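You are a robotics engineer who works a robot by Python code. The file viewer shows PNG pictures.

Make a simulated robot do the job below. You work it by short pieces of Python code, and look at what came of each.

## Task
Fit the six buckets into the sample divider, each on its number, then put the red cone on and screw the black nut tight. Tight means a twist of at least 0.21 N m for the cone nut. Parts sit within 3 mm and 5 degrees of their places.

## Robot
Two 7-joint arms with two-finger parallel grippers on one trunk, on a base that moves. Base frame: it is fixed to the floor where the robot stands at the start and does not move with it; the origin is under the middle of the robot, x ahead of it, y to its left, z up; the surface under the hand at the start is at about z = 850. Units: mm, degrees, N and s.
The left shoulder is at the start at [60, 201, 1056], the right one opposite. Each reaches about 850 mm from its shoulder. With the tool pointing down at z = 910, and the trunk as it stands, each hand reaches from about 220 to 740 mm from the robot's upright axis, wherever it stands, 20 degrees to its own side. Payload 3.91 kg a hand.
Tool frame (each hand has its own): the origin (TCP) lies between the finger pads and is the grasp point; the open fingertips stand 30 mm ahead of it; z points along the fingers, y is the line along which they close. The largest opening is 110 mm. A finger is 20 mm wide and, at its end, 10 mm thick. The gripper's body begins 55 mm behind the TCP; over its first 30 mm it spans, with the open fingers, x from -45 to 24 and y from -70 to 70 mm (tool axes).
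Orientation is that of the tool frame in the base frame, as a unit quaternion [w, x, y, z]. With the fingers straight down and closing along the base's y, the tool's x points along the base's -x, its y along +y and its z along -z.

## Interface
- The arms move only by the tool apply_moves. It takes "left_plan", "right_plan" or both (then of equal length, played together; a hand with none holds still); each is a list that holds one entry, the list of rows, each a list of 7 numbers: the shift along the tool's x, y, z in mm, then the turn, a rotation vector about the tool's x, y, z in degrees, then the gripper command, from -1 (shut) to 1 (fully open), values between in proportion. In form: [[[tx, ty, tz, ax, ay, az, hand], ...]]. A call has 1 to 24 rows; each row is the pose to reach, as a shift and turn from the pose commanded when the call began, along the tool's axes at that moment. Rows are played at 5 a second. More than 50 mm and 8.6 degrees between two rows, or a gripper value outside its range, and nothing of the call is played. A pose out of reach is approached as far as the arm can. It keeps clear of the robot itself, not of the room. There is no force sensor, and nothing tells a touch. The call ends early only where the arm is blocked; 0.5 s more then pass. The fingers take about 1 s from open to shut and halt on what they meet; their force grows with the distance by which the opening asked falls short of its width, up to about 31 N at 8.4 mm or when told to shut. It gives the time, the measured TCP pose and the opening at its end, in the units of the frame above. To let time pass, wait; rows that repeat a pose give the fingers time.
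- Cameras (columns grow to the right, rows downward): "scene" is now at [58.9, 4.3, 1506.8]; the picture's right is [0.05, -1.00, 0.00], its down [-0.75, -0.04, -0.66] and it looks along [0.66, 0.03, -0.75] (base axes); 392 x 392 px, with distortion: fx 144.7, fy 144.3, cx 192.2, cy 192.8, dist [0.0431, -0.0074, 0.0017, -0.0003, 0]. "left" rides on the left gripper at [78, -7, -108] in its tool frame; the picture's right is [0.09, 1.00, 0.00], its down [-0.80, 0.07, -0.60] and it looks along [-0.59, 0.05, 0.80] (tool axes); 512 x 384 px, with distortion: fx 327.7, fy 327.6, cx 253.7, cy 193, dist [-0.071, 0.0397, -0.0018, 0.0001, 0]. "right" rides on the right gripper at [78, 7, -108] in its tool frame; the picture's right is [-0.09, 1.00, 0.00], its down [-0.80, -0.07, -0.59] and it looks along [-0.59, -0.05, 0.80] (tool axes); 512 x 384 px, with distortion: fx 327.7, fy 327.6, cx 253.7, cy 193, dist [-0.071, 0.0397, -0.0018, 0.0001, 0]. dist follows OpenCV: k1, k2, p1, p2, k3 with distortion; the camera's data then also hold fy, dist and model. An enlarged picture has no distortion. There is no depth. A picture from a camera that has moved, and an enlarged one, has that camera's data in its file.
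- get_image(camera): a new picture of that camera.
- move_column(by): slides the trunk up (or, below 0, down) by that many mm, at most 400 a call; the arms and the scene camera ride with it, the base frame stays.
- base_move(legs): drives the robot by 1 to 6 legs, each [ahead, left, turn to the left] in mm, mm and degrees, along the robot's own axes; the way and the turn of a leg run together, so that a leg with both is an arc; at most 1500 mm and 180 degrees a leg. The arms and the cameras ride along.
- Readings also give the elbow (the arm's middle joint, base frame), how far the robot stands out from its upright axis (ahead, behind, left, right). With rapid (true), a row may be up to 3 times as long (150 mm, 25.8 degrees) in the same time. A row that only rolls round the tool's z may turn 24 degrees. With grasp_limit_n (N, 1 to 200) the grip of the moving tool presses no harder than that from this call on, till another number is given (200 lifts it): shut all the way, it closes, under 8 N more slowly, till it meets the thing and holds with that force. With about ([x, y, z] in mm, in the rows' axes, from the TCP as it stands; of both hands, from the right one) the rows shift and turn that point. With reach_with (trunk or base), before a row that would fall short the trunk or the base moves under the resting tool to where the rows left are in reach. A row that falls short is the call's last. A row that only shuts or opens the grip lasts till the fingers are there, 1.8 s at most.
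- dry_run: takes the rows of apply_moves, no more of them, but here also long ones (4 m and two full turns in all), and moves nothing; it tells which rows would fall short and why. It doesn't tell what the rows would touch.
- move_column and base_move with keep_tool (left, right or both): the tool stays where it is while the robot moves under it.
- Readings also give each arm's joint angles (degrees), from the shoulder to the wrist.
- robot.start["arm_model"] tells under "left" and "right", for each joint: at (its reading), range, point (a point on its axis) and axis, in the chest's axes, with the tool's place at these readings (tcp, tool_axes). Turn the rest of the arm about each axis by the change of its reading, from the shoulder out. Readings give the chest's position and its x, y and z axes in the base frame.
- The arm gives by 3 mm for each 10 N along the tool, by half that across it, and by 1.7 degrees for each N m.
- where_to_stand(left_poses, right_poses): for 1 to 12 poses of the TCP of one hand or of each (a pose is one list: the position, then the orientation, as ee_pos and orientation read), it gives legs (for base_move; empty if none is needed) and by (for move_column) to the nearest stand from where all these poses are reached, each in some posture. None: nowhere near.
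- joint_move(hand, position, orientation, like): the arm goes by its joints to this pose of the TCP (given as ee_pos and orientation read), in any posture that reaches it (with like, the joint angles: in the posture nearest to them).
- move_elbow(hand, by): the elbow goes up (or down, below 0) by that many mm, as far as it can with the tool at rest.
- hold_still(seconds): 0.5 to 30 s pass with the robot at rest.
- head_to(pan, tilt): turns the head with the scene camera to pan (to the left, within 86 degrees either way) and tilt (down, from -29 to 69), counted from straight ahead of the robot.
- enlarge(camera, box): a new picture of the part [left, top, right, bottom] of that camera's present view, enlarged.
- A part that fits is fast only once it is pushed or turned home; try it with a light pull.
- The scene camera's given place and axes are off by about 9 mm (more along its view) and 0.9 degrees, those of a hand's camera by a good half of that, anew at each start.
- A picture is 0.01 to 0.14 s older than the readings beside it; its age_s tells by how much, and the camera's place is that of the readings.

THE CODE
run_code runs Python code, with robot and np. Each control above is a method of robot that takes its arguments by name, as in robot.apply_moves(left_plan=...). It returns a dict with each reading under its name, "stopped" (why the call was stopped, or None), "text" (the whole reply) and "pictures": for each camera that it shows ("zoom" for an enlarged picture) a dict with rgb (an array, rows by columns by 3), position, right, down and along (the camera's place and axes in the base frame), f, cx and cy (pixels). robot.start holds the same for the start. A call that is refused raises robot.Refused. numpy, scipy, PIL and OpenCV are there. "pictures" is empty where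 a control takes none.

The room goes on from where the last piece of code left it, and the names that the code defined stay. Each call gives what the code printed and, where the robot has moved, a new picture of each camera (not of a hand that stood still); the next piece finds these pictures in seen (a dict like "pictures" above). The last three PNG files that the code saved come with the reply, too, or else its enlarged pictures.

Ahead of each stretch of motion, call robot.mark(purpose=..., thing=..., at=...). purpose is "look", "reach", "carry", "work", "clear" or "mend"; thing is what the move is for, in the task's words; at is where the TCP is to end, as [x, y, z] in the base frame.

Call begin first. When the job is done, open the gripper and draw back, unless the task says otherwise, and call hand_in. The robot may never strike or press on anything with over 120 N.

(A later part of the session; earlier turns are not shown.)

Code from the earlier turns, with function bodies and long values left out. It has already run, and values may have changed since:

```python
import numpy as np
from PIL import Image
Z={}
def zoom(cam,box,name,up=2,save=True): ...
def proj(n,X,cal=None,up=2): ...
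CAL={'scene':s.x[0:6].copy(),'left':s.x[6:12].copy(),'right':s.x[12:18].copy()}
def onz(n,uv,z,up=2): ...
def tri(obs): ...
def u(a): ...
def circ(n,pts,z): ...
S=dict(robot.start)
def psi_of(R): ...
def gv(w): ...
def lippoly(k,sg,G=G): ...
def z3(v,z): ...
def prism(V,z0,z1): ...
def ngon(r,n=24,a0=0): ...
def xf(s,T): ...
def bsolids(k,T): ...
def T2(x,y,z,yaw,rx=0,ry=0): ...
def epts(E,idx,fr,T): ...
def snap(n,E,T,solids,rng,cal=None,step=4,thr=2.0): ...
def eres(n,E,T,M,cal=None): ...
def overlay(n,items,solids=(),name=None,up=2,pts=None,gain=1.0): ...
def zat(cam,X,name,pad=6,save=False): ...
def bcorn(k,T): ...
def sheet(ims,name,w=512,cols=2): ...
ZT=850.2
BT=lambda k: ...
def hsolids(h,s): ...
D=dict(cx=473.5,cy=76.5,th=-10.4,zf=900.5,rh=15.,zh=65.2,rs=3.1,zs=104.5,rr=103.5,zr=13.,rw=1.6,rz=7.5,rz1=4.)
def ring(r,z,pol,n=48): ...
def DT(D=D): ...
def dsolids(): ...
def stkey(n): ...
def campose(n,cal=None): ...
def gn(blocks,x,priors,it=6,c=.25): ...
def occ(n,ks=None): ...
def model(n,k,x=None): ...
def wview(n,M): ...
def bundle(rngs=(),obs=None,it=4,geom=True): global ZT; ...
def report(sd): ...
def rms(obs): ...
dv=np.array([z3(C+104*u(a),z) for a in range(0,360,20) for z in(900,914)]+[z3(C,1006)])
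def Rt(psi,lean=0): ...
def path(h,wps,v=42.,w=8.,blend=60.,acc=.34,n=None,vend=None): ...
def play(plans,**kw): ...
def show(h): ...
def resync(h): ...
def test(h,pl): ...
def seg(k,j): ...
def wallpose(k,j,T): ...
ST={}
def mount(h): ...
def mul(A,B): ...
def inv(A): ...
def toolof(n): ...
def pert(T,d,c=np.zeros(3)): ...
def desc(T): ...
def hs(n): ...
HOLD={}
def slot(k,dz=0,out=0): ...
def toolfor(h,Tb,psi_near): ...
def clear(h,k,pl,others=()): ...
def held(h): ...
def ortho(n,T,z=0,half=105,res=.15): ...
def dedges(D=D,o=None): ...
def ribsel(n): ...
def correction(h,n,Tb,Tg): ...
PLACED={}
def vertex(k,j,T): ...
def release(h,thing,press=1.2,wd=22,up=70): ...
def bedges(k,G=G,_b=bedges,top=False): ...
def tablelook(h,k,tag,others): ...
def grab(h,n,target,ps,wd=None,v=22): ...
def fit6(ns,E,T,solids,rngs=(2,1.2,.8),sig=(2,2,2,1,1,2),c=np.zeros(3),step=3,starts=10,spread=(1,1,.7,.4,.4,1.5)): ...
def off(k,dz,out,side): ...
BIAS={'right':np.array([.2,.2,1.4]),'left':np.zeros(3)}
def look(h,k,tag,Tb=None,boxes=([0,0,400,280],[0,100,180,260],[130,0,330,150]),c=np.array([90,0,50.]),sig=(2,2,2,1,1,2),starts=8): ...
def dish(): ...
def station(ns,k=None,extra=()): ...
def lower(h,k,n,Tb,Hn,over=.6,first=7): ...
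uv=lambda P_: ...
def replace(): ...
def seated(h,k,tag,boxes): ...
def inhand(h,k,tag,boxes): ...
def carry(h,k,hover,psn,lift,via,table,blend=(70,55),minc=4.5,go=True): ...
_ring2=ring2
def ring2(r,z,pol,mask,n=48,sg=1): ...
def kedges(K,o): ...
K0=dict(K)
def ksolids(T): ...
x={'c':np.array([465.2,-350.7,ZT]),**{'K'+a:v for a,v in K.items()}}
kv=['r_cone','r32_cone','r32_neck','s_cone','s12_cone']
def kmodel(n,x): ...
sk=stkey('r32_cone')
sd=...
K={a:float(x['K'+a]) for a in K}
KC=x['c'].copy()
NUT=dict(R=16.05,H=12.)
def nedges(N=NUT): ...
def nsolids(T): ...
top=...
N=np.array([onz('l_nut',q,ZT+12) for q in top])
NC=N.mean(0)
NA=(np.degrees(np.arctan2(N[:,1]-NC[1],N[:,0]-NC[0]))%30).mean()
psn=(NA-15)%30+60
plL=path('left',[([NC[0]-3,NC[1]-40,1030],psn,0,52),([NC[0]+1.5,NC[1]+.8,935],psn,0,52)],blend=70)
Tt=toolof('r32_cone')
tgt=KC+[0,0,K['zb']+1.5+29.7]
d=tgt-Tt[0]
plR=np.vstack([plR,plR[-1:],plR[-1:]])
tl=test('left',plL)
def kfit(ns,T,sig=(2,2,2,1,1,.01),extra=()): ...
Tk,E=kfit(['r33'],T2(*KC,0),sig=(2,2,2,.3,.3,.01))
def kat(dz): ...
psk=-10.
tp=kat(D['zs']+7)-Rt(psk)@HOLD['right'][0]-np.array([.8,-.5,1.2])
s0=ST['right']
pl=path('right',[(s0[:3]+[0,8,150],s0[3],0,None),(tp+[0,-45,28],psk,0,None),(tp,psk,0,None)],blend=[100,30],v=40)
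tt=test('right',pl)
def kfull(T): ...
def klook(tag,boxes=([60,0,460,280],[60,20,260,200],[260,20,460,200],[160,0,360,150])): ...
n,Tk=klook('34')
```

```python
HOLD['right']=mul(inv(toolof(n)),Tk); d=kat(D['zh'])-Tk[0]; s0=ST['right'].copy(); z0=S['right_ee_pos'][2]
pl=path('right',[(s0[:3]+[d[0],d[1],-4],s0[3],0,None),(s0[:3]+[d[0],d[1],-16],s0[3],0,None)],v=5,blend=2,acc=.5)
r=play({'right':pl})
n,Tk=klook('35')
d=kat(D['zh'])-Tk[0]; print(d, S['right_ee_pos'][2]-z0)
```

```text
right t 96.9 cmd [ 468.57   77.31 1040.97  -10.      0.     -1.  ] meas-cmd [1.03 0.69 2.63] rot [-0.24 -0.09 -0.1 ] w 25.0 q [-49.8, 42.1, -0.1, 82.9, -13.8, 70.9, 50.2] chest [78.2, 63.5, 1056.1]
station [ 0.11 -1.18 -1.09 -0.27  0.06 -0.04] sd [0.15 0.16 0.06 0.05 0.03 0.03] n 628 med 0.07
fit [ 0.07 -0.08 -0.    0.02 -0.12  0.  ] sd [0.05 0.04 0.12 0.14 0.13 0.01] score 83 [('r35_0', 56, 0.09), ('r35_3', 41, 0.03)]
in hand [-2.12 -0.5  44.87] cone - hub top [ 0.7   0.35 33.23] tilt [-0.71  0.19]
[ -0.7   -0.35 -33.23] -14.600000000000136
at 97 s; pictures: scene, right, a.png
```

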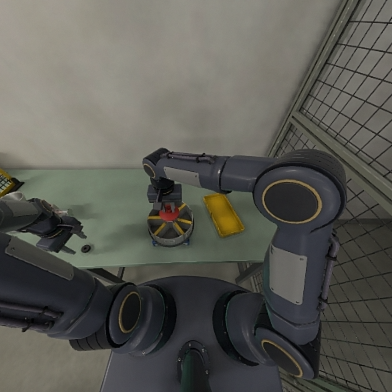

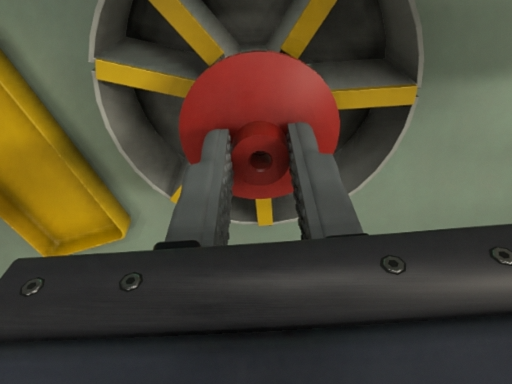

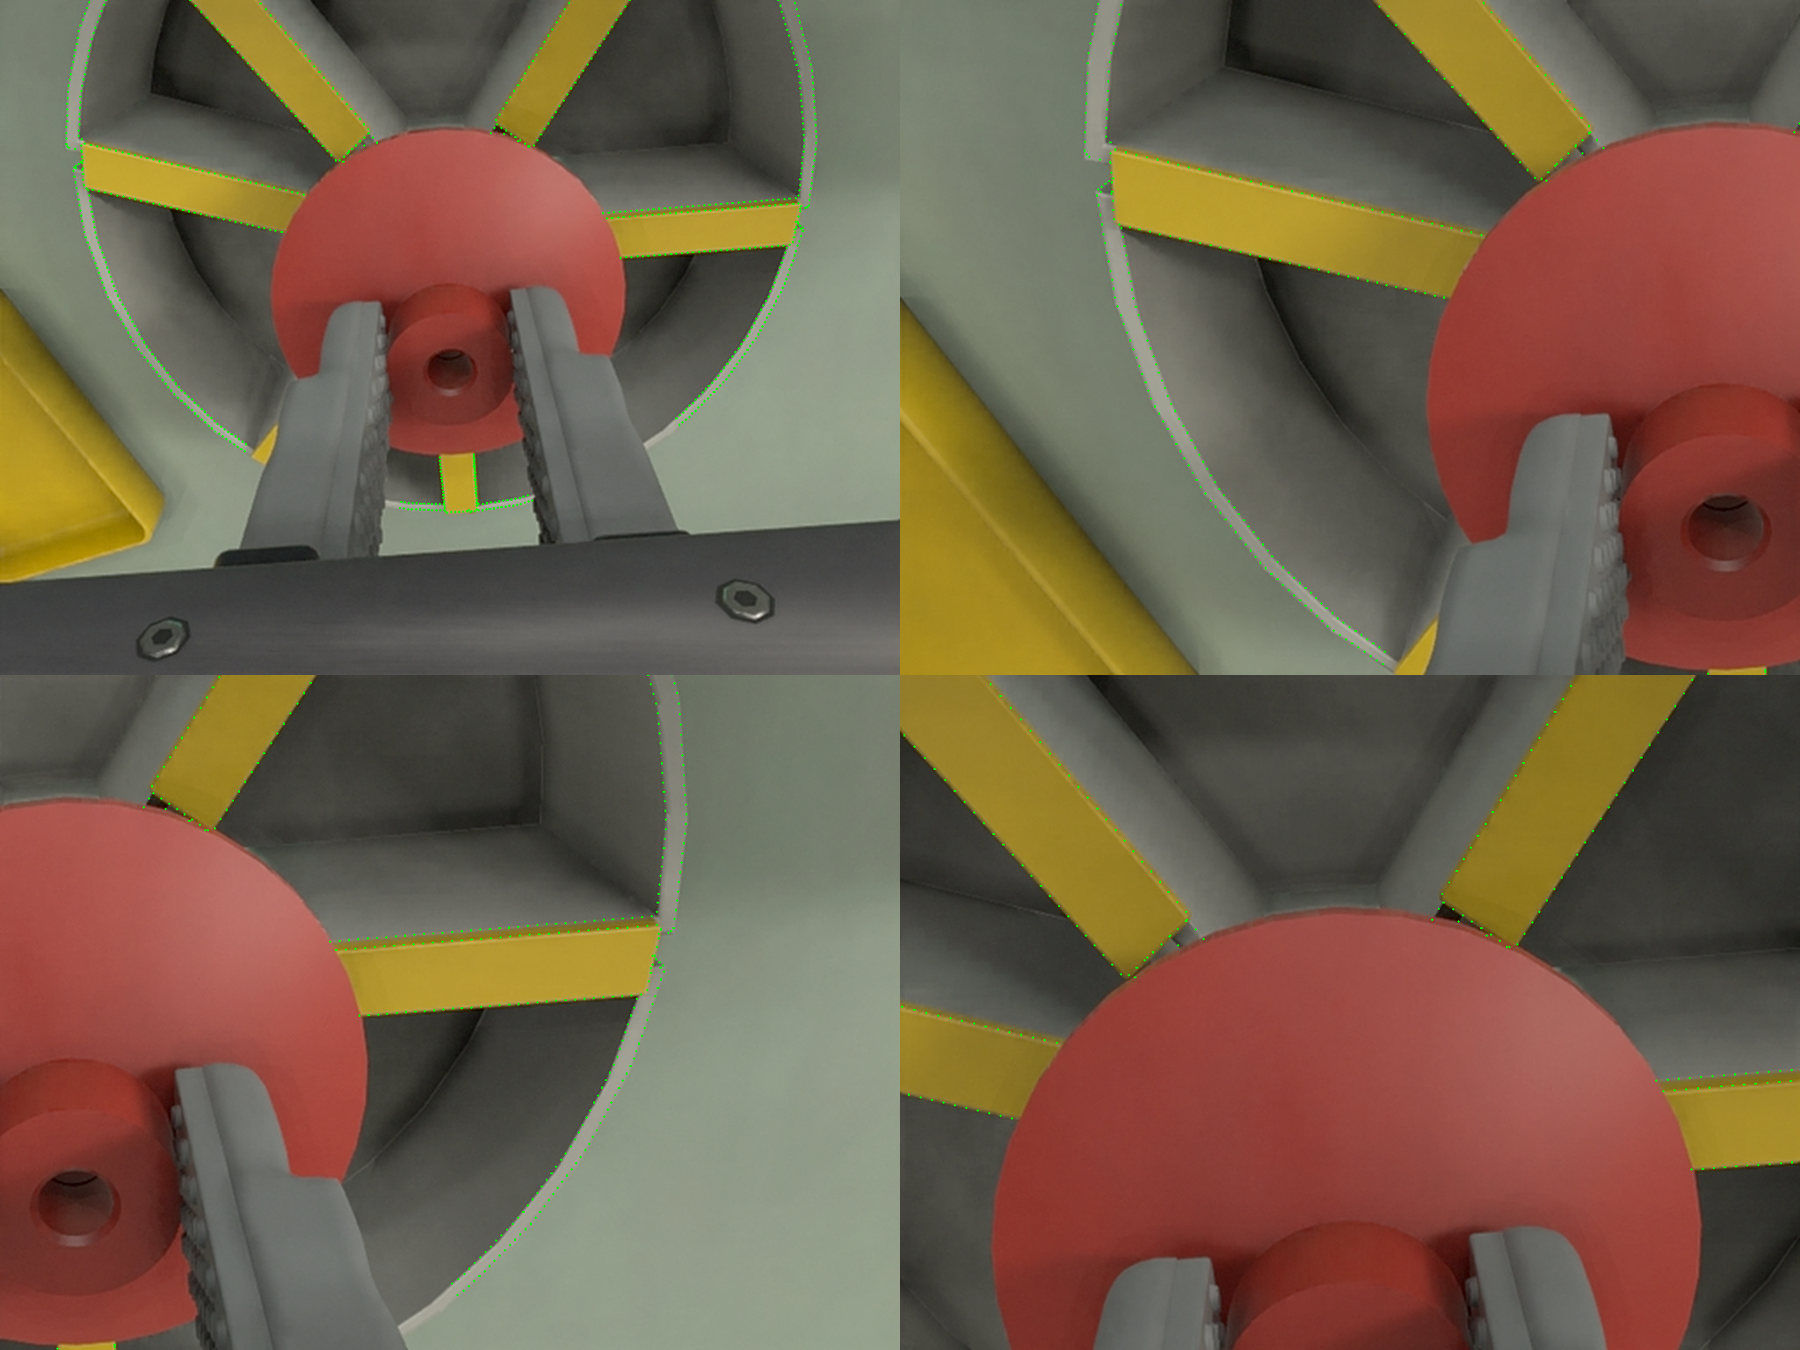

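```python
s0=ST['right'].copy()
pl=path('right',[(s0[:3]+[-.5,-.25,-5],s0[3],0,None),(s0[:3]+[-.5,-.25,d[2]-.8],s0[3],0,None)],v=7,blend=2,acc=.5)
r=play({'right':pl})
n,Tk=klook('36',boxes=([20,0,500,280],[20,20,240,220],[280,20,500,220],[160,0,360,215]))
```

```text
right t 98.3 cmd [ 468.07   77.06 1006.94  -10.      0.     -1.  ] meas-cmd [ 0.23 -0.86  2.96] rot [-0.02 -0.23 -0.1 ] w 25.0 q [-49.1, 44.0, -0.5, 86.3, -14.2, 65.5, 50.6] chest [78.0, 63.5, 1056.3]
station [ 2.22 -1.71 -1.03 -0.18 -0.08 -0.14] sd [0.11 0.13 0.04 0.04 0.03 0.02] n 692 med 0.07
fit [ 0.19 -0.2  -0.09 -0.05  0.02 -0.  ] sd [0.05 0.04 0.11 0.14 0.11 0.01] score 93 [('r36_0', 56, 0.11), ('r36_3', 54, 0.05)]
in hand [-2.22 -0.61 44.96] cone - hub top [0.12 0.03 0.46] tilt [-0.48  0.3 ]
at 98 s; pictures: scene, right, a.png
```

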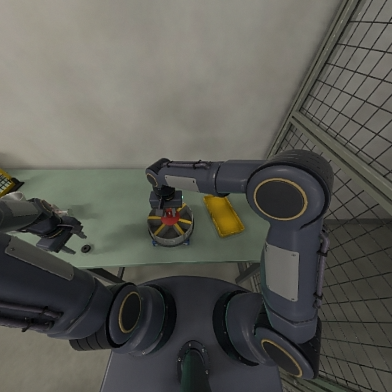

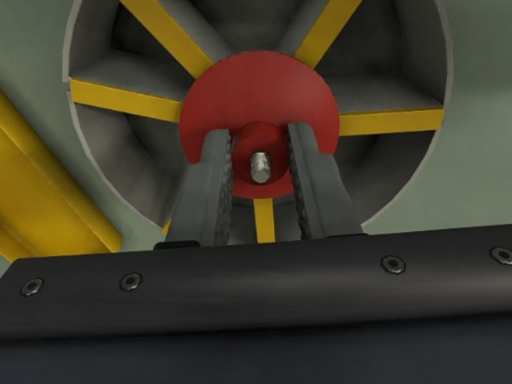

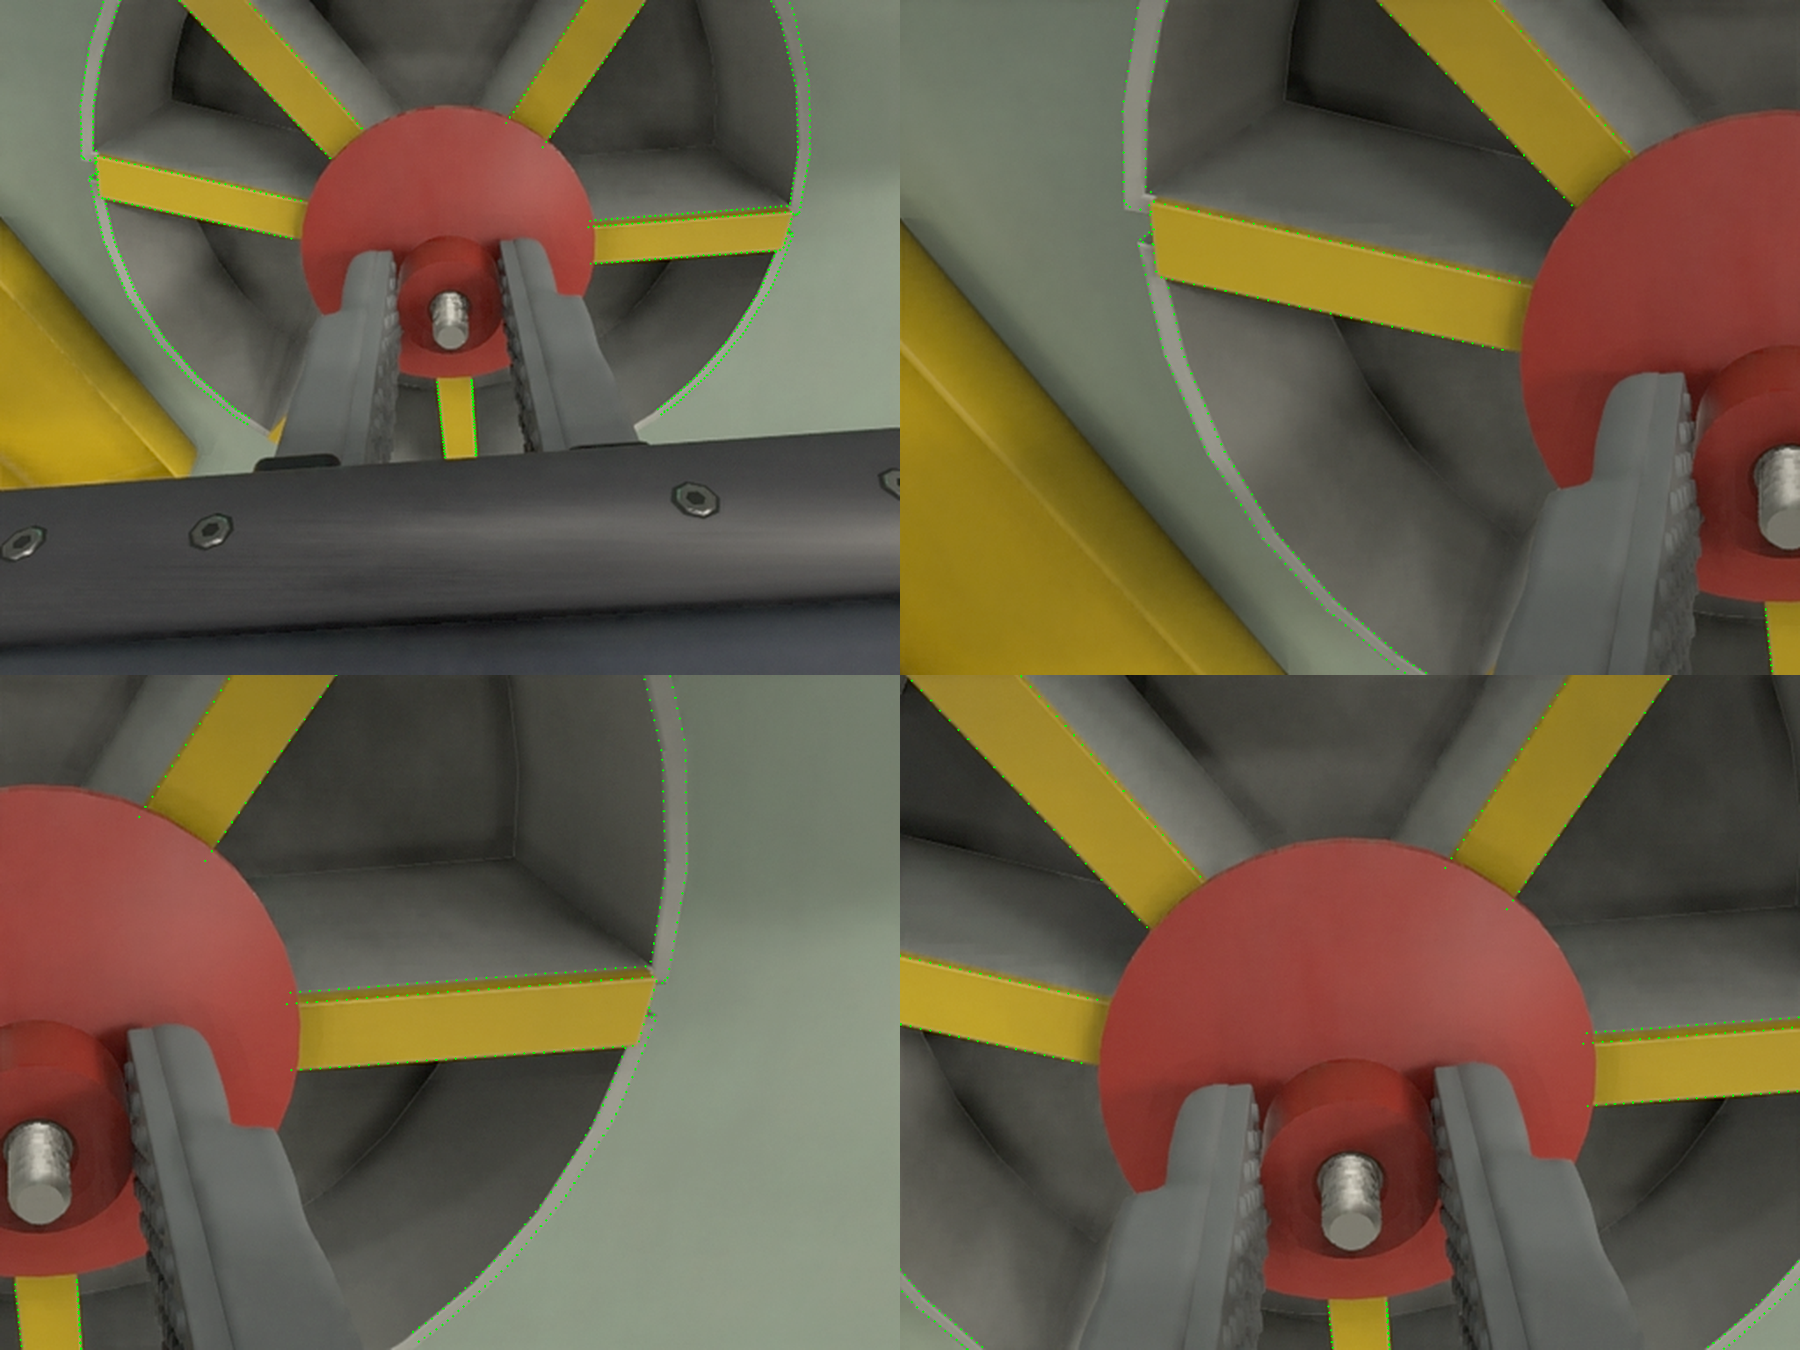

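```python
zoom('left',[205,80,310,160],'l37_nut',save=False)['S']=dict(S)
nv=['l_nut','l32_nut','l37_nut']
for n_ in nv: CAL.setdefault(stkey(n_),np.zeros(6))
x={'c':np.array([458.4,448.3,ZT,21.2]),'NR':16.1,'NH':11.5,**CAL}
nm=lambda x:(nedges({'R':x['NR'],'H':x['NH']}),T2(*x['c']))
for rng in(2,1.5,1.,.6):
    NUT.update(R=x['NR'],H=x['NH'])
    Ms={n_:snap(n_,*nm(x),nsolids(T2(*x['c'])),rng,cal=x,step=2,thr=1.) for n_ in nv}
    bl=[(['c',stkey(n_),'NR','NH'],lambda x,n=n_:eres(n,*nm(x),Ms[n],x),wview(n_,Ms[n_]),1.2) for n_ in nv]
    sd=gn(bl,x,{'c':(np.array([458.4,448.3,ZT,21.2]),np.array([4,4,.2,3])),'NR':(16,1),'NH':(11.5,2),**{stkey(n_):(CAL[stkey(n_)].copy(),np.array([.9]*3+[.12]*3)) for n_ in nv}},5)
print(x['c'],sd['c'],x['NR'],x['NH'],sd['NH'],[x[stkey(n_)] for n_ in nv])
NUT.update(R=float(x['NR']),H=float(x['NH'])); TN=T2(*x['c'])
old={stkey(n_):CAL[stkey(n_)] for n_ in nv[:2]}
for n_ in nv: CAL[stkey(n_)]=x[stkey(n_)]
sheet([overlay(n_,[(*nm(x),'cyan')],nsolids(TN),False,gain=1.8) for n_ in nv],'a',650,3)
CAL.update(old)
Tt=toolof('l37_nut'); print(desc(Tt),psi_of(Tt[1]),'nut in tool',mul(inv(Tt),TN)[0])
```

```text
[458.02 448.44 850.79  21.  ] [0.68 0.78 0.2  0.57] 16.102939249683033 11.30358021192714 [0.08] [array([-1.37, -0.75, -0.12,  0.06,  0.11,  0.01]), array([-1.57, -1.5 ,  0.68,  0.1 , -0.01,  0.05]), array([ 0.17, -0.19,  3.99, -0.14, -0.01, -0.01])]
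pos [457.97 450.52 933.18] yaw -113.74 tilt(z axis, deg) [-0.03  0.31] 66.25830859186124 nut in tool [ 2.27 -1.1  82.38]
at 98 s; pictures: a.png
```

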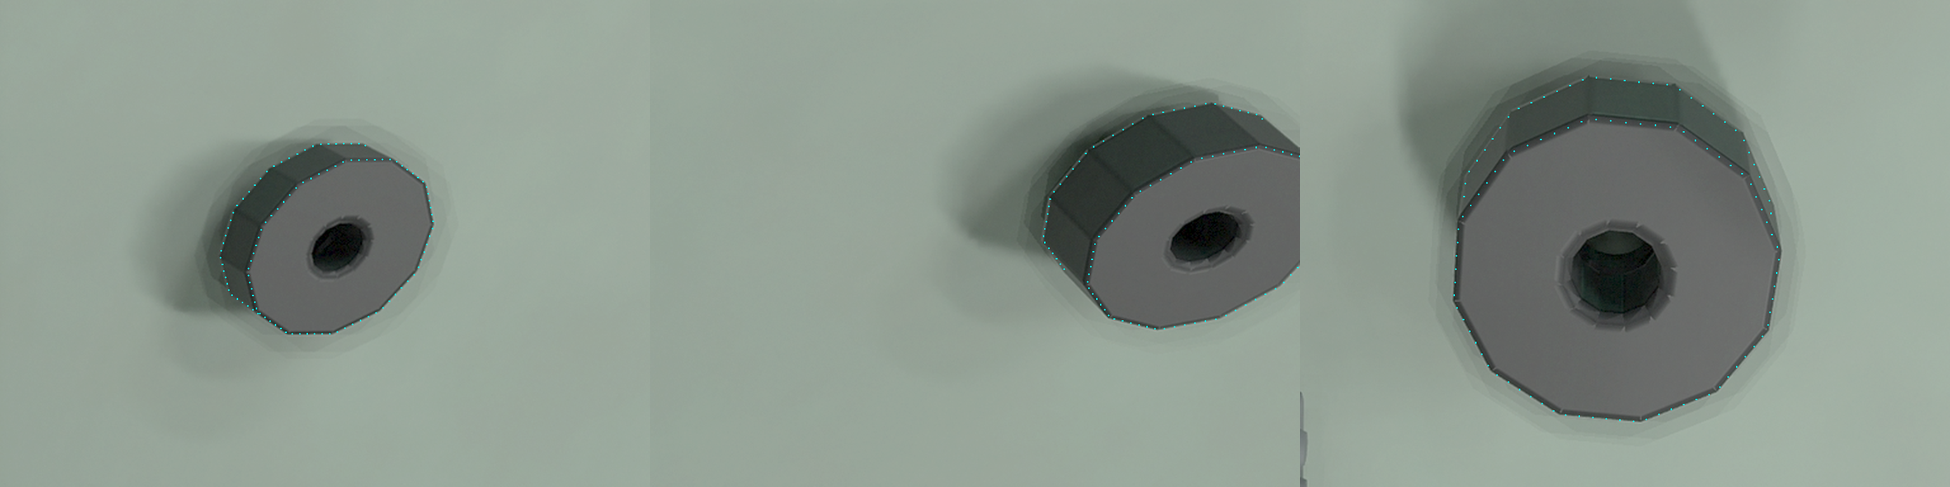

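```python
def nedges(N=NUT,o=None,b=.25):
    V=ngon(N['R'],12); E=[]
    for i in range(12):
        a,b_=V[i],V[(i+1)%12]; ni=-z3(a+b_,0)/np.linalg.norm(a+b_)
        zz=b if (o[:2]@-ni[:2])>15.6 else N['H']-b
        E.append((z3(a,zz),z3(b_,zz),N.get('pol',-1),ni))
    return E
x={'c':np.array([458.2,448.3,ZT,21.2]),'NR':16.2,'NH':11.5,**CAL}; sk=stkey('l37_nut'); x[sk]=np.zeros(6); CAL[sk]=np.zeros(6)
oo={n_:TN[1].T@(campose(n_)[0]-TN[0]) for n_ in nv}
nm=lambda x,n:(nedges({'R':x['NR'],'H':x['NH']},oo[n]),T2(*x['c']))
for rng in(3,2,1.,.6):
    Ms={n_:snap(n_,*nm(x,n_),[],rng,cal=x,step=2,thr=2.) for n_ in nv}
    bl=[(['c',stkey(n_),'NR','NH'],lambda x,n=n_:eres(n,*nm(x,n),Ms[n],x),wview(n_,Ms[n_]),1.2) for n_ in nv]
    sd=gn(bl,x,{'c':(np.array([458.4,448.3,ZT,21.2]),np.array([4,4,.2,3])),'NR':(16,1),'NH':(11.5,2),**{stkey(n_):(CAL[stkey(n_)].copy(),np.array([.8]*3+[.12]*3)) for n_ in nv}},5)
print(x['c'],sd['c'],x['NR'],x['NH'],sd['NH'],[x[stkey(n_)] for n_ in nv],[np.median(np.abs(eres(n_,*nm(x,n_),Ms[n_],x))).round(2) for n_ in nv])
NUT.update(R=float(x['NR']),H=float(x['NH'])); TN=T2(*x['c'])
for n_ in nv: CAL[stkey(n_)]=x[stkey(n_)]
sheet([overlay(n_,[(*nm(x,n_),'cyan')],[],False,gain=1.8) for n_ in nv],'a',650,3)
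CAL.update(old)
Tt=toolof('l37_nut'); print(desc(Tt),psi_of(Tt[1]),'nut in tool',mul(inv(Tt),TN)[0])
```

```text
[457.89 447.7  850.81  21.04] [0.64 0.73 0.2  0.5 ] 16.227622760801104 11.210685622627182 [0.12] [array([-1.39, -0.65, -0.38,  0.07,  0.05, -0.04]), array([-1.09, -1.37,  1.03,  0.13, -0.08, -0.01]), array([ 0.05, -0.37,  3.42, -0.03, -0.02, -0.01])] [np.float64(0.04), np.float64(0.03), np.float64(0.03)]
pos [457.89 449.82 933.37] yaw -113.74 tilt(z axis, deg) [-0.05  0.2 ] 66.25678325268882 nut in tool [ 2.17 -1.04 82.55]
at 98 s; pictures: a.png
```

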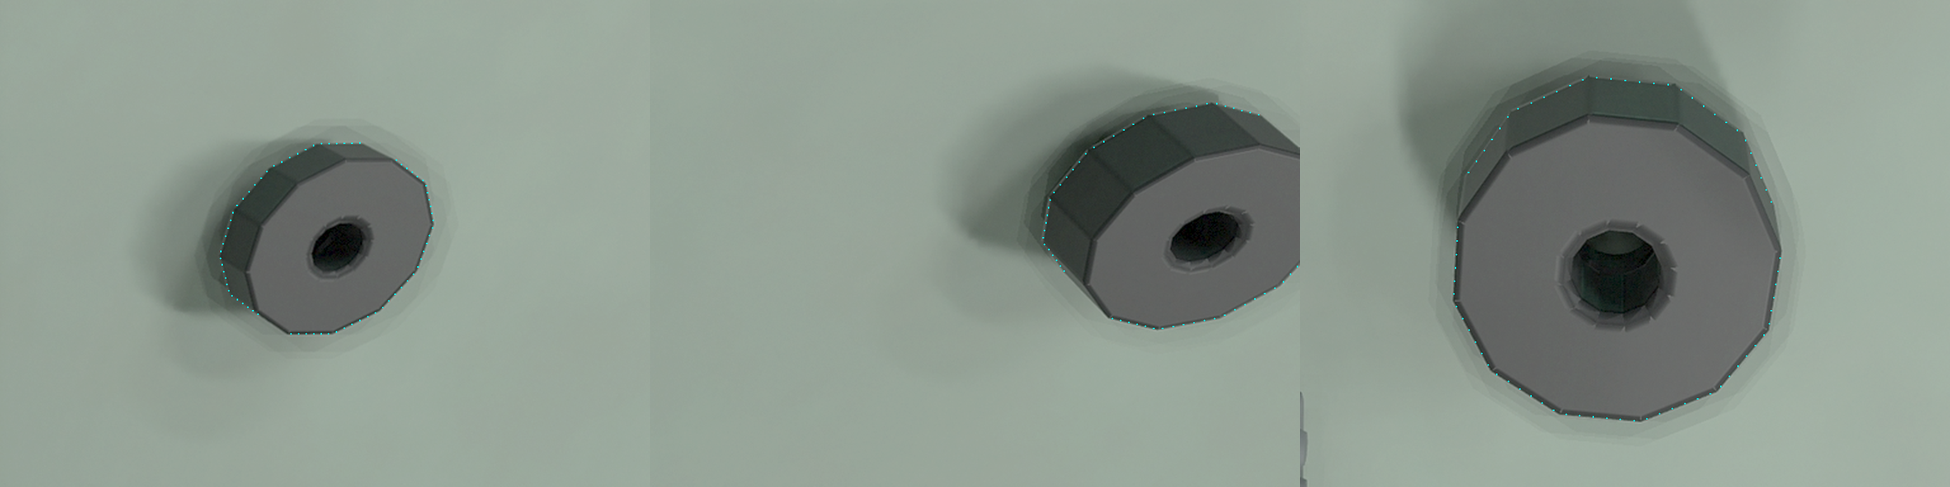

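```python
CAL[sk]=np.zeros(6); x={'c':np.array([457.9,447.7,ZT+2,21.1]),'NR':16.1,'NH':11.3,**CAL}
for rng in(3,2,1.,.6):
    Ms={n_:snap(n_,*nm(x,n_),[],rng,cal=x,step=2,thr=2.) for n_ in nv}
    bl=[(['c',stkey(n_),'NR','NH'],lambda x,n=n_:eres(n,*nm(x,n),Ms[n],x),wview(n_,Ms[n_]),1.2) for n_ in nv]
    sd=gn(bl,x,{'c':(np.array([458.4,448.3,ZT,21.2]),np.array([4,4,10,3])),'NR':(16,1),'NH':(11.5,2),**{stkey(n_):(CAL[stkey(n_)].copy(),np.array([.8 if n_==nv[2] else .4]*3+[.08]*3)) for n_ in nv}},5)
print(x['c'],sd['c'],x['NR'],x['NH'],sd['NH'],[x[stkey(n_)]-CAL[stkey(n_)] for n_ in nv],[np.median(np.abs(eres(n_,*nm(x,n_),Ms[n_],x))).round(2) for n_ in nv])
NUT.update(R=float(x['NR']),H=float(x['NH'])); TN=T2(*x['c']); CAL[sk]=x[sk]
Tt=toolof('l37_nut'); print(desc(Tt),psi_of(Tt[1]),'nut in tool',mul(inv(Tt),TN)[0])
zoom('left',[215,96,300,160],'l37_b',save=False)['S']=dict(S)
zat('scene',[[458,448,855]],'s37_nut')
a=Z['l37_b']['rgb']; Image.fromarray((255*(a/255.)**.4).astype(np.uint8)).resize((1280,960),Image.LANCZOS).save('a.png')
a=Z['s37_nut']['rgb']; q=proj('s37_nut',[458,448,857],None,1)[0].astype(int); Image.fromarray((255*(a/255.)**.55).astype(np.uint8)[q[1]-50:q[1]+50,q[0]-50:q[0]+50]).resize((800,800),Image.LANCZOS).save('b.png')
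a=Z['l32_nut']['rgb']; Image.fromarray((255*(a/255.)**.45).astype(np.uint8)[50:300,250:]).resize((1048,1000),Image.LANCZOS).save('c.png')
```

```text
[456.75 444.4  857.48  20.97] [0.51 0.83 1.03 0.53] 15.918562382600244 11.149228918771975 [0.12] [array([-0.  ,  0.03, -0.1 , -0.  ,  0.02,  0.01]), array([ 0.01, -0.  ,  0.14,  0.01, -0.02, -0.  ]), array([ 0.07,  0.01, -0.02, -0.  , -0.01, -0.01])] [np.float64(0.04), np.float64(0.03), np.float64(0.02)]
pos [457.27 448.12 936.31] yaw -113.74 tilt(z axis, deg) [-0.08  0.17] 66.25764389965425 nut in tool [ 3.8  -1.21 78.81]
at 98 s; pictures: a.png, b.png, c.png
```

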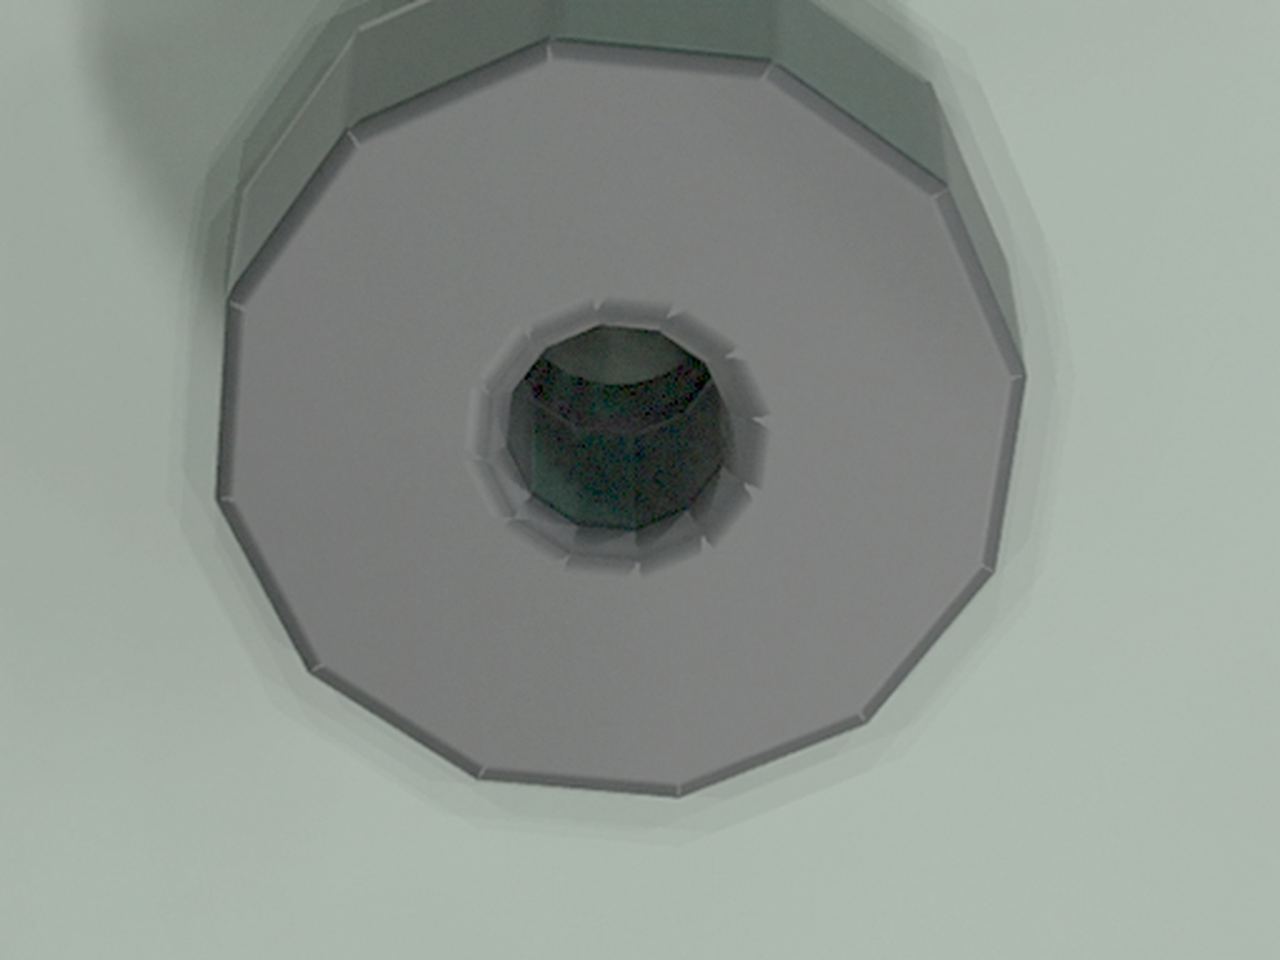

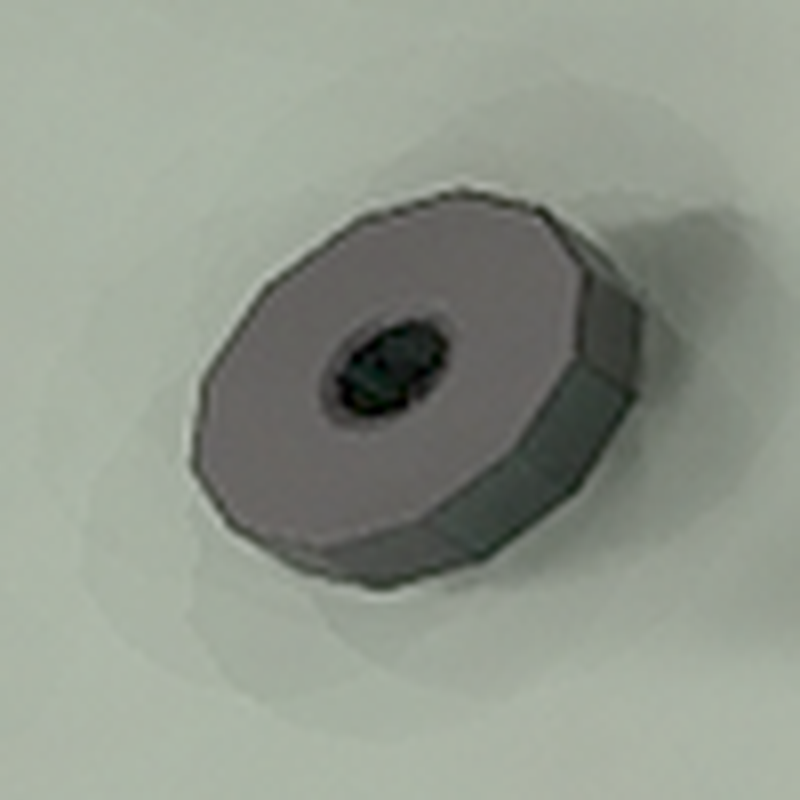

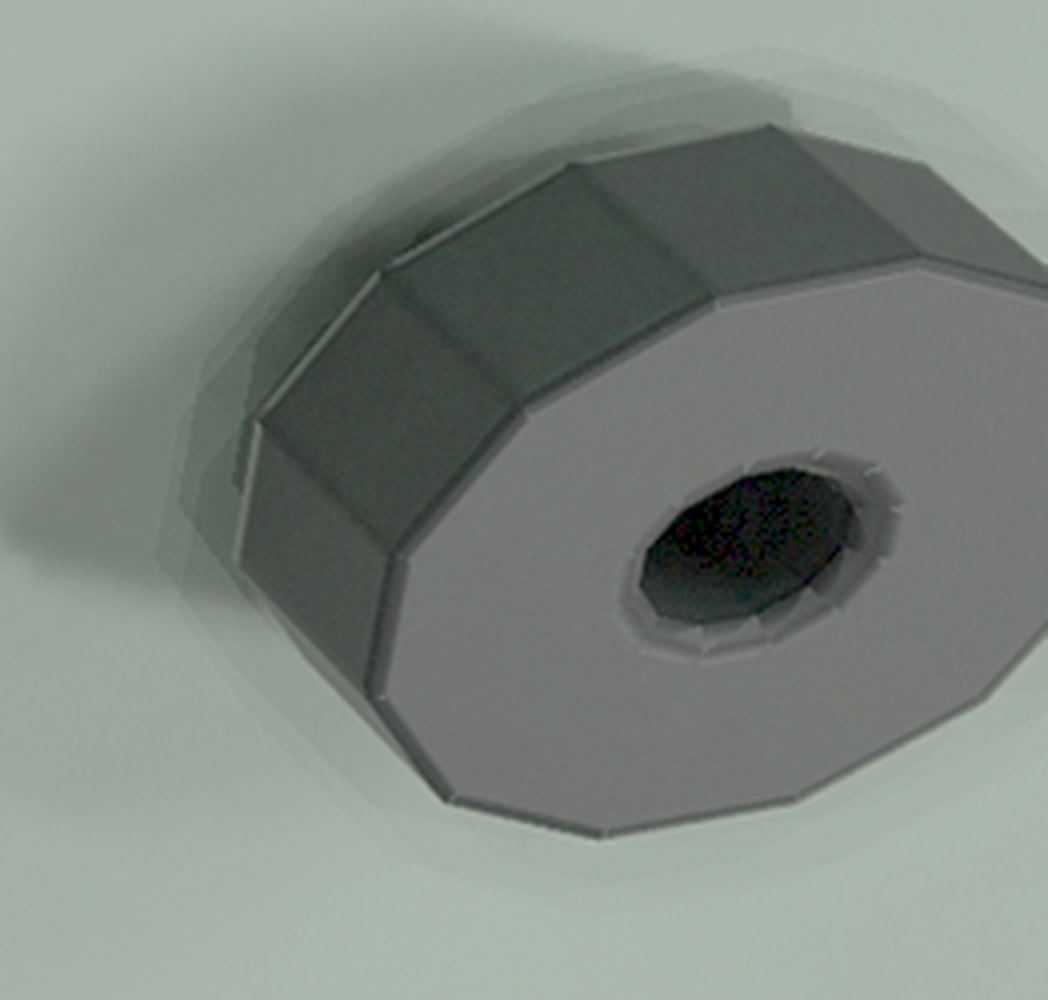

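```python
s0=ST['right'].copy(); b=s0.copy(); b[5]=gv(46)
robot.mark(purpose='clear',thing='red cone',at=[430,-215,1110])
ST['right']=b; pl=path('right',[(s0[:3]+[0,0,95],s0[3],0,None),([430,-215,1110],-15,0,60)],blend=55,v=38); ST['right']=s0
r=play({'right':np.vstack([b,pl])}); HOLD.pop('right')
tgt=TN[0]+[0,0,-3+29.7]
robot.mark(purpose='reach',thing='black nut',at=[float(a) for a in tgt])
r=grab('left','l37_nut',tgt,66.0,wd=46)
zoom('left',[195,115,325,215],'l38')['S']=dict(S)
zat('scene',dv,'s38',save=True)
```

```text
right t 102.5 cmd [ 430.   -215.   1110.    -15.      0.      0.09] meas-cmd [2.  0.8 2.1] rot [-0.24 -0.08  0.05] w 59.7 q [-26.7, 13.4, -9.7, 94.3, -17.5, 79.1, 20.6] chest [76.7, 62.1, 1055.4]
move [ -0.53  -3.72 -52.12] -0.25764389965425494
left t 104.8 cmd [459.07 444.66 882.88  65.97   0.    -1.  ] meas-cmd [-1.27  1.44  0.22] rot [-0.12  0.19  0.2 ] w 30.0 q [14.2, 17.5, -42.1, 117.5, -0.4, 33.1, 28.9] chest [76.8, 62.1, 1055.4]
at 105 s; pictures: scene, right, left, l38.png, s38.png
```

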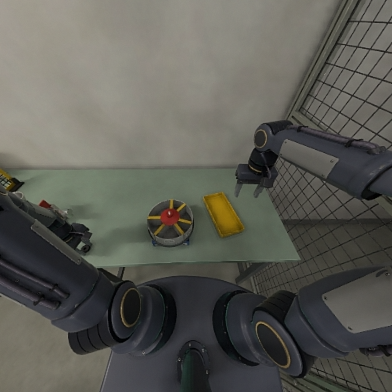

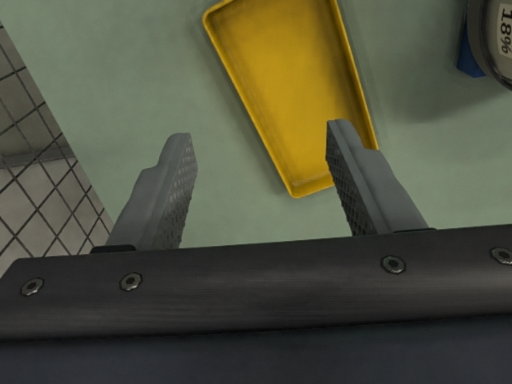

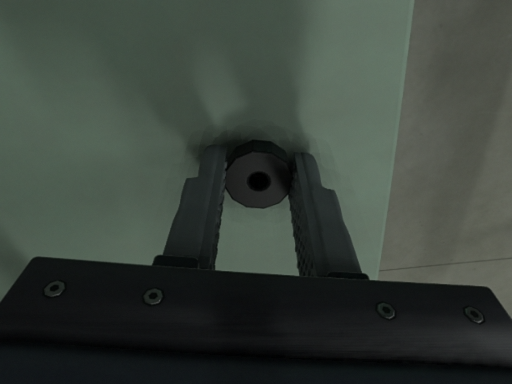

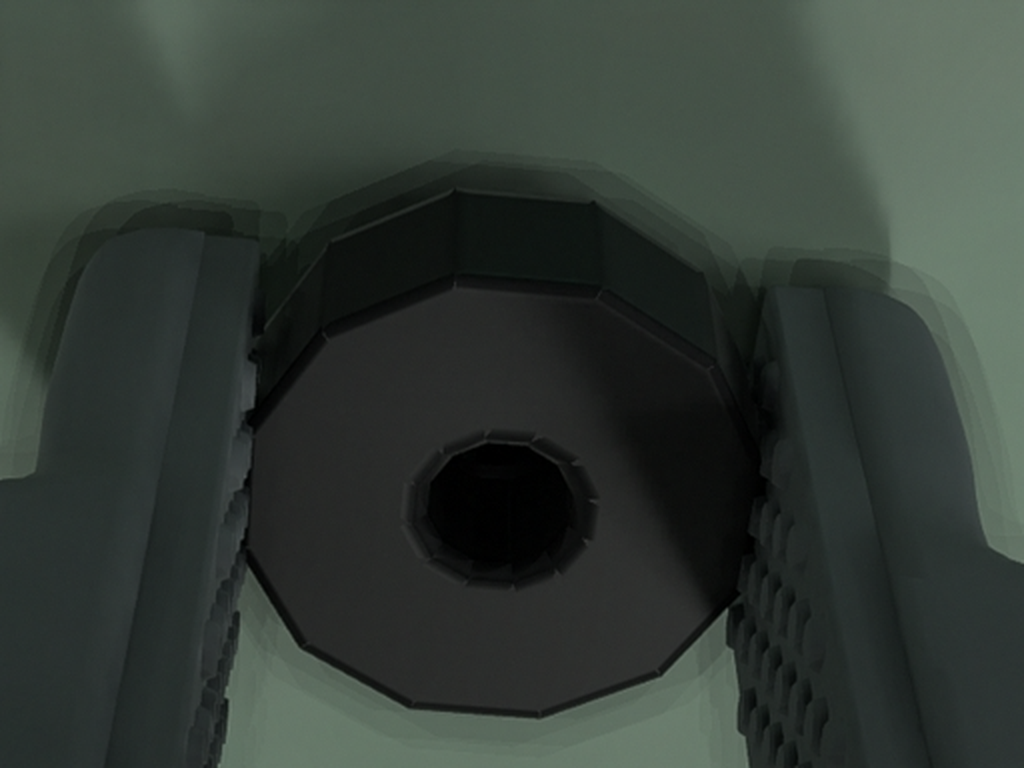

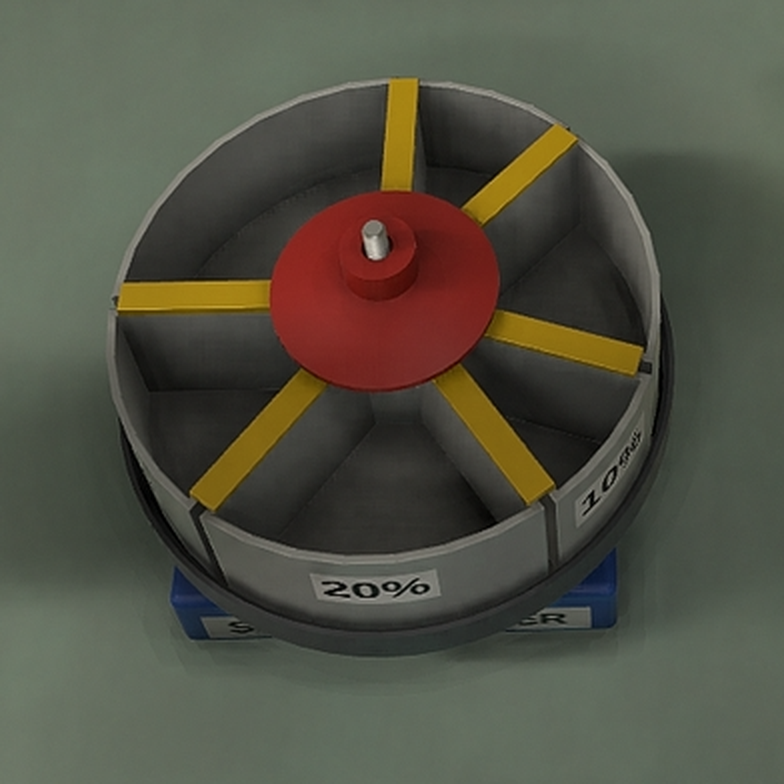

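```python
NUT.update(R=15.95,H=11.1); COL=ZT; COLLAR=TN[0][2]-ZT; print(COLLAR)
def nfit(n,T,sig=(2,2,2,.5,.5,3),starts=6,spread=(.7,.7,.7,.2,.2,1)):
    o=T[1].T@(campose(n)[0]-T[0]); E=nedges(NUT,o); V=ngon(NUT['R']-.55,12)
    for i in range(12):
        a,b=V[i],V[(i+1)%12]; ni=-z3(a+b,0)/np.linalg.norm(a+b)
        if o[:2]@-ni[:2]>30: E.append((z3(a,NUT['H']),z3(b,NUT['H']),1,ni))
    E=[e for e in E if abs((T[1]@e[3])@toolof(n)[1][:,1])<.75 or Z[n]['S']['left_width']>36]
    T=fit6([n],E,T,lambda n,T:[],sig=sig,c=np.array([0,0,6.]),step=1.5,starts=starts,spread=spread); return T,E
Tn,E=nfit('l38',TN); HOLD['left']=mul(inv(toolof('l38')),Tn); print(desc(Tn),HOLD['left'][0],desc(HOLD['left']))
overlay('l38',[(E,Tn,'cyan')],[],'a',gain=1.8)
psn=115.
def nat(dz): return kat(D['zs']+dz+COLLAR)   # head's underside, dz = gap between collar and stud top
tp=nat(6)-Rt(psn)@HOLD['left'][0]-BIAS['left']; s0=ST['left']; print(tp)
pl=path('left',[(s0[:3]+[0,-10,160],s0[3]+6,0,None),(tp+[0,45,24],psn,0,None),(tp,psn,0,None)],blend=[100,30],v=40)
print(len(pl),test('left',pl))
for a in(-200,-210,-215,-220,-230):
    ex=np.array([[*(tp-[0,0,14]),q,0,-1] for q in np.linspace(psn,a,8)])
    print(a,test('left',np.vstack([pl,ex]))[:200])
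```

```text
6.863899247276549
fit [ 0.91  0.88 -0.39  0.47 -0.18  0.25] sd [0.08 0.17 0.28 0.27 0.35 0.94] score 36 [('l38', 36, 0.01)]
pos [457.67 445.33 857.1 ] yaw 21.21 tilt(z axis, deg) [-0.18 -0.47] [-0.17  0.22 26.47] pos [-0.17  0.22 26.47] yaw -135.06 tilt(z axis, deg) [0.53 0.03]
[ 472.89   76.63 1044.1 ]
15 every row is in reach
-200 every row is in reach
-210 every row is in reach
-215 every row is in reach
-220 every row is in reach
-230 every row is in reach
at 105 s; pictures: scene, a.png
```

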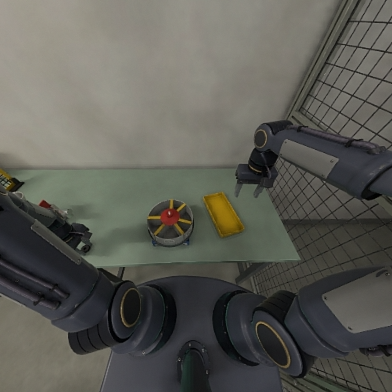

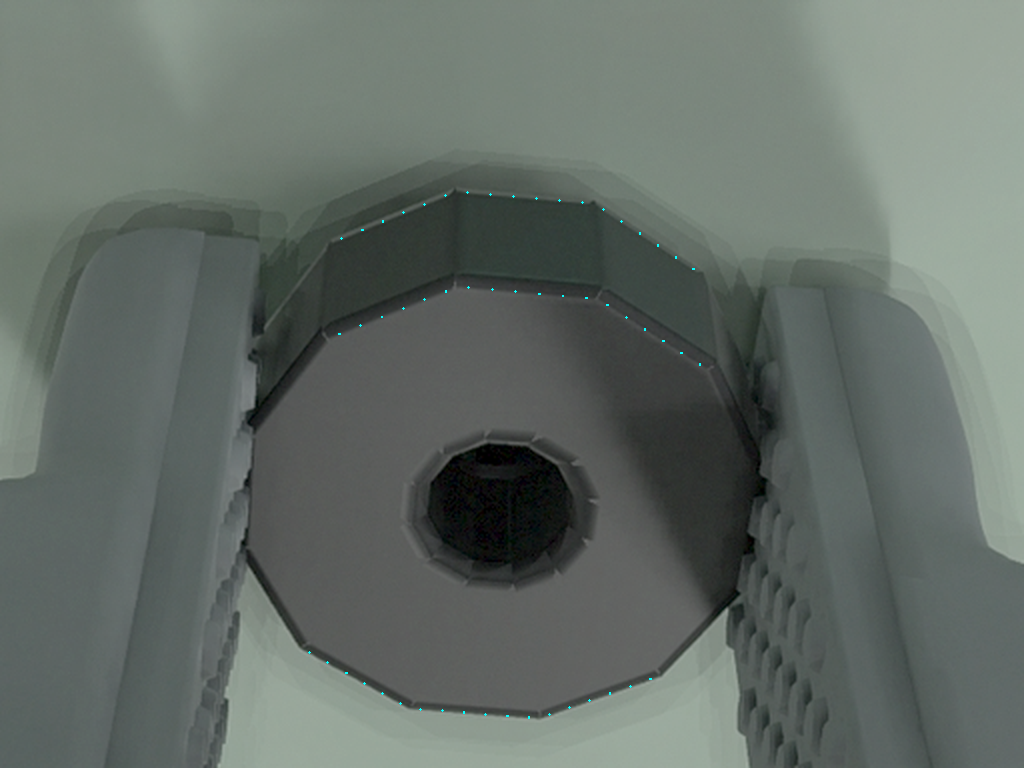

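```python
robot.mark(purpose='carry',thing='black nut',at=[float(a) for a in nat(-4)-Rt(psn)@HOLD['left'][0]])
r=play({'left':pl})
TK=T2(*kat(D['zh']),0)
def nlook(tag,Tn=None,boxes=([10,0,500,280],[10,40,230,240],[290,40,510,240],[150,30,370,220]),show=True,**kw):
    ns=[]
    for i,b in enumerate(boxes):
        n=f'l{tag}_{i}'; zoom('left',list(b),n,save=False)['S']=dict(S); ns.append(n)
    nn=f'l{tag}_n'; zoom('left',[195,115,325,215],nn,save=False)['S']=dict(S)
    CAL[stkey(ns[0])]=np.zeros(6); T0=Tn or mul(toolof(ns[0]),HOLD['left'])
    for n in ns: Z[n]['occ']=kfull(TK)+nsolids(T0)+[s_ for j,T in PLACED.items() for s_ in bsolids(j,T)]
    station(ns); T,E=nfit(nn,Tn or mul(toolof(ns[0]),HOLD['left']),**kw); Tt=toolof(nn); Hn=mul(inv(Tt),T)
    print('in hand',desc(Hn),'\nnut head - seat',T[0]-kat(D['zh']+K['zt']+COLLAR),'tilt',np.degrees(T[1][:2,2]),'| tool',Tt[0]-kat(0)*[1,1,0],round(psi_of(Tt[1]),2),np.degrees(Tt[1][:2,2]))
    if show:
        o=TK[1].T@(campose(ns[0])[0]-TK[0])
        sheet([overlay(ns[0],[(bedges(j),T_,'lime') for j,T_ in PLACED.items()]+[(kedges(K,o),TK,'cyan')],hs(ns[0])+nsolids(T)+ksolids(TK)+[s_ for j,T_ in PLACED.items() for s_ in bsolids(j,T_)]+dish(),False,gain=1.4),overlay(nn,[(E,T,'cyan')],[],False,gain=1.8)],'a',900)
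    return nn,T,Hn
n,Tn,Hn=nlook('39')
```

```text
left t 108.6 cmd [ 472.89   76.63 1044.1   115.      0.     -1.  ] meas-cmd [ 0.51 -2.83  0.2 ] rot [0.16 0.04 0.16] w 30.0 q [-26.6, 15.0, -2.5, 108.5, -19.4, 66.3, 164.5] chest [78.1, 61.3, 1055.9]
station [ 2.34  0.55 -0.18  0.09 -0.33 -0.08] sd [0.14 0.14 0.06 0.04 0.03 0.03] n 829 med 0.13
fit [ 0.05 -0.05 -0.06 -0.22  0.03 -0.18] sd [0.11 0.16 0.28 0.28 0.34 0.95] score 35 [('l39_n', 36, 0.03)]
in hand pos [-0.09  0.21 26.53] yaw -134.88 tilt(z axis, deg) [ 0.34 -0.09] 
nut head - seat [ 1.53 -1.65 17.52] tilt [ 0.02 -0.47] | tool [   1.66   -1.73 1044.84] 115.2 [0.2 0.2]
at 109 s; pictures: scene, left, a.png
```

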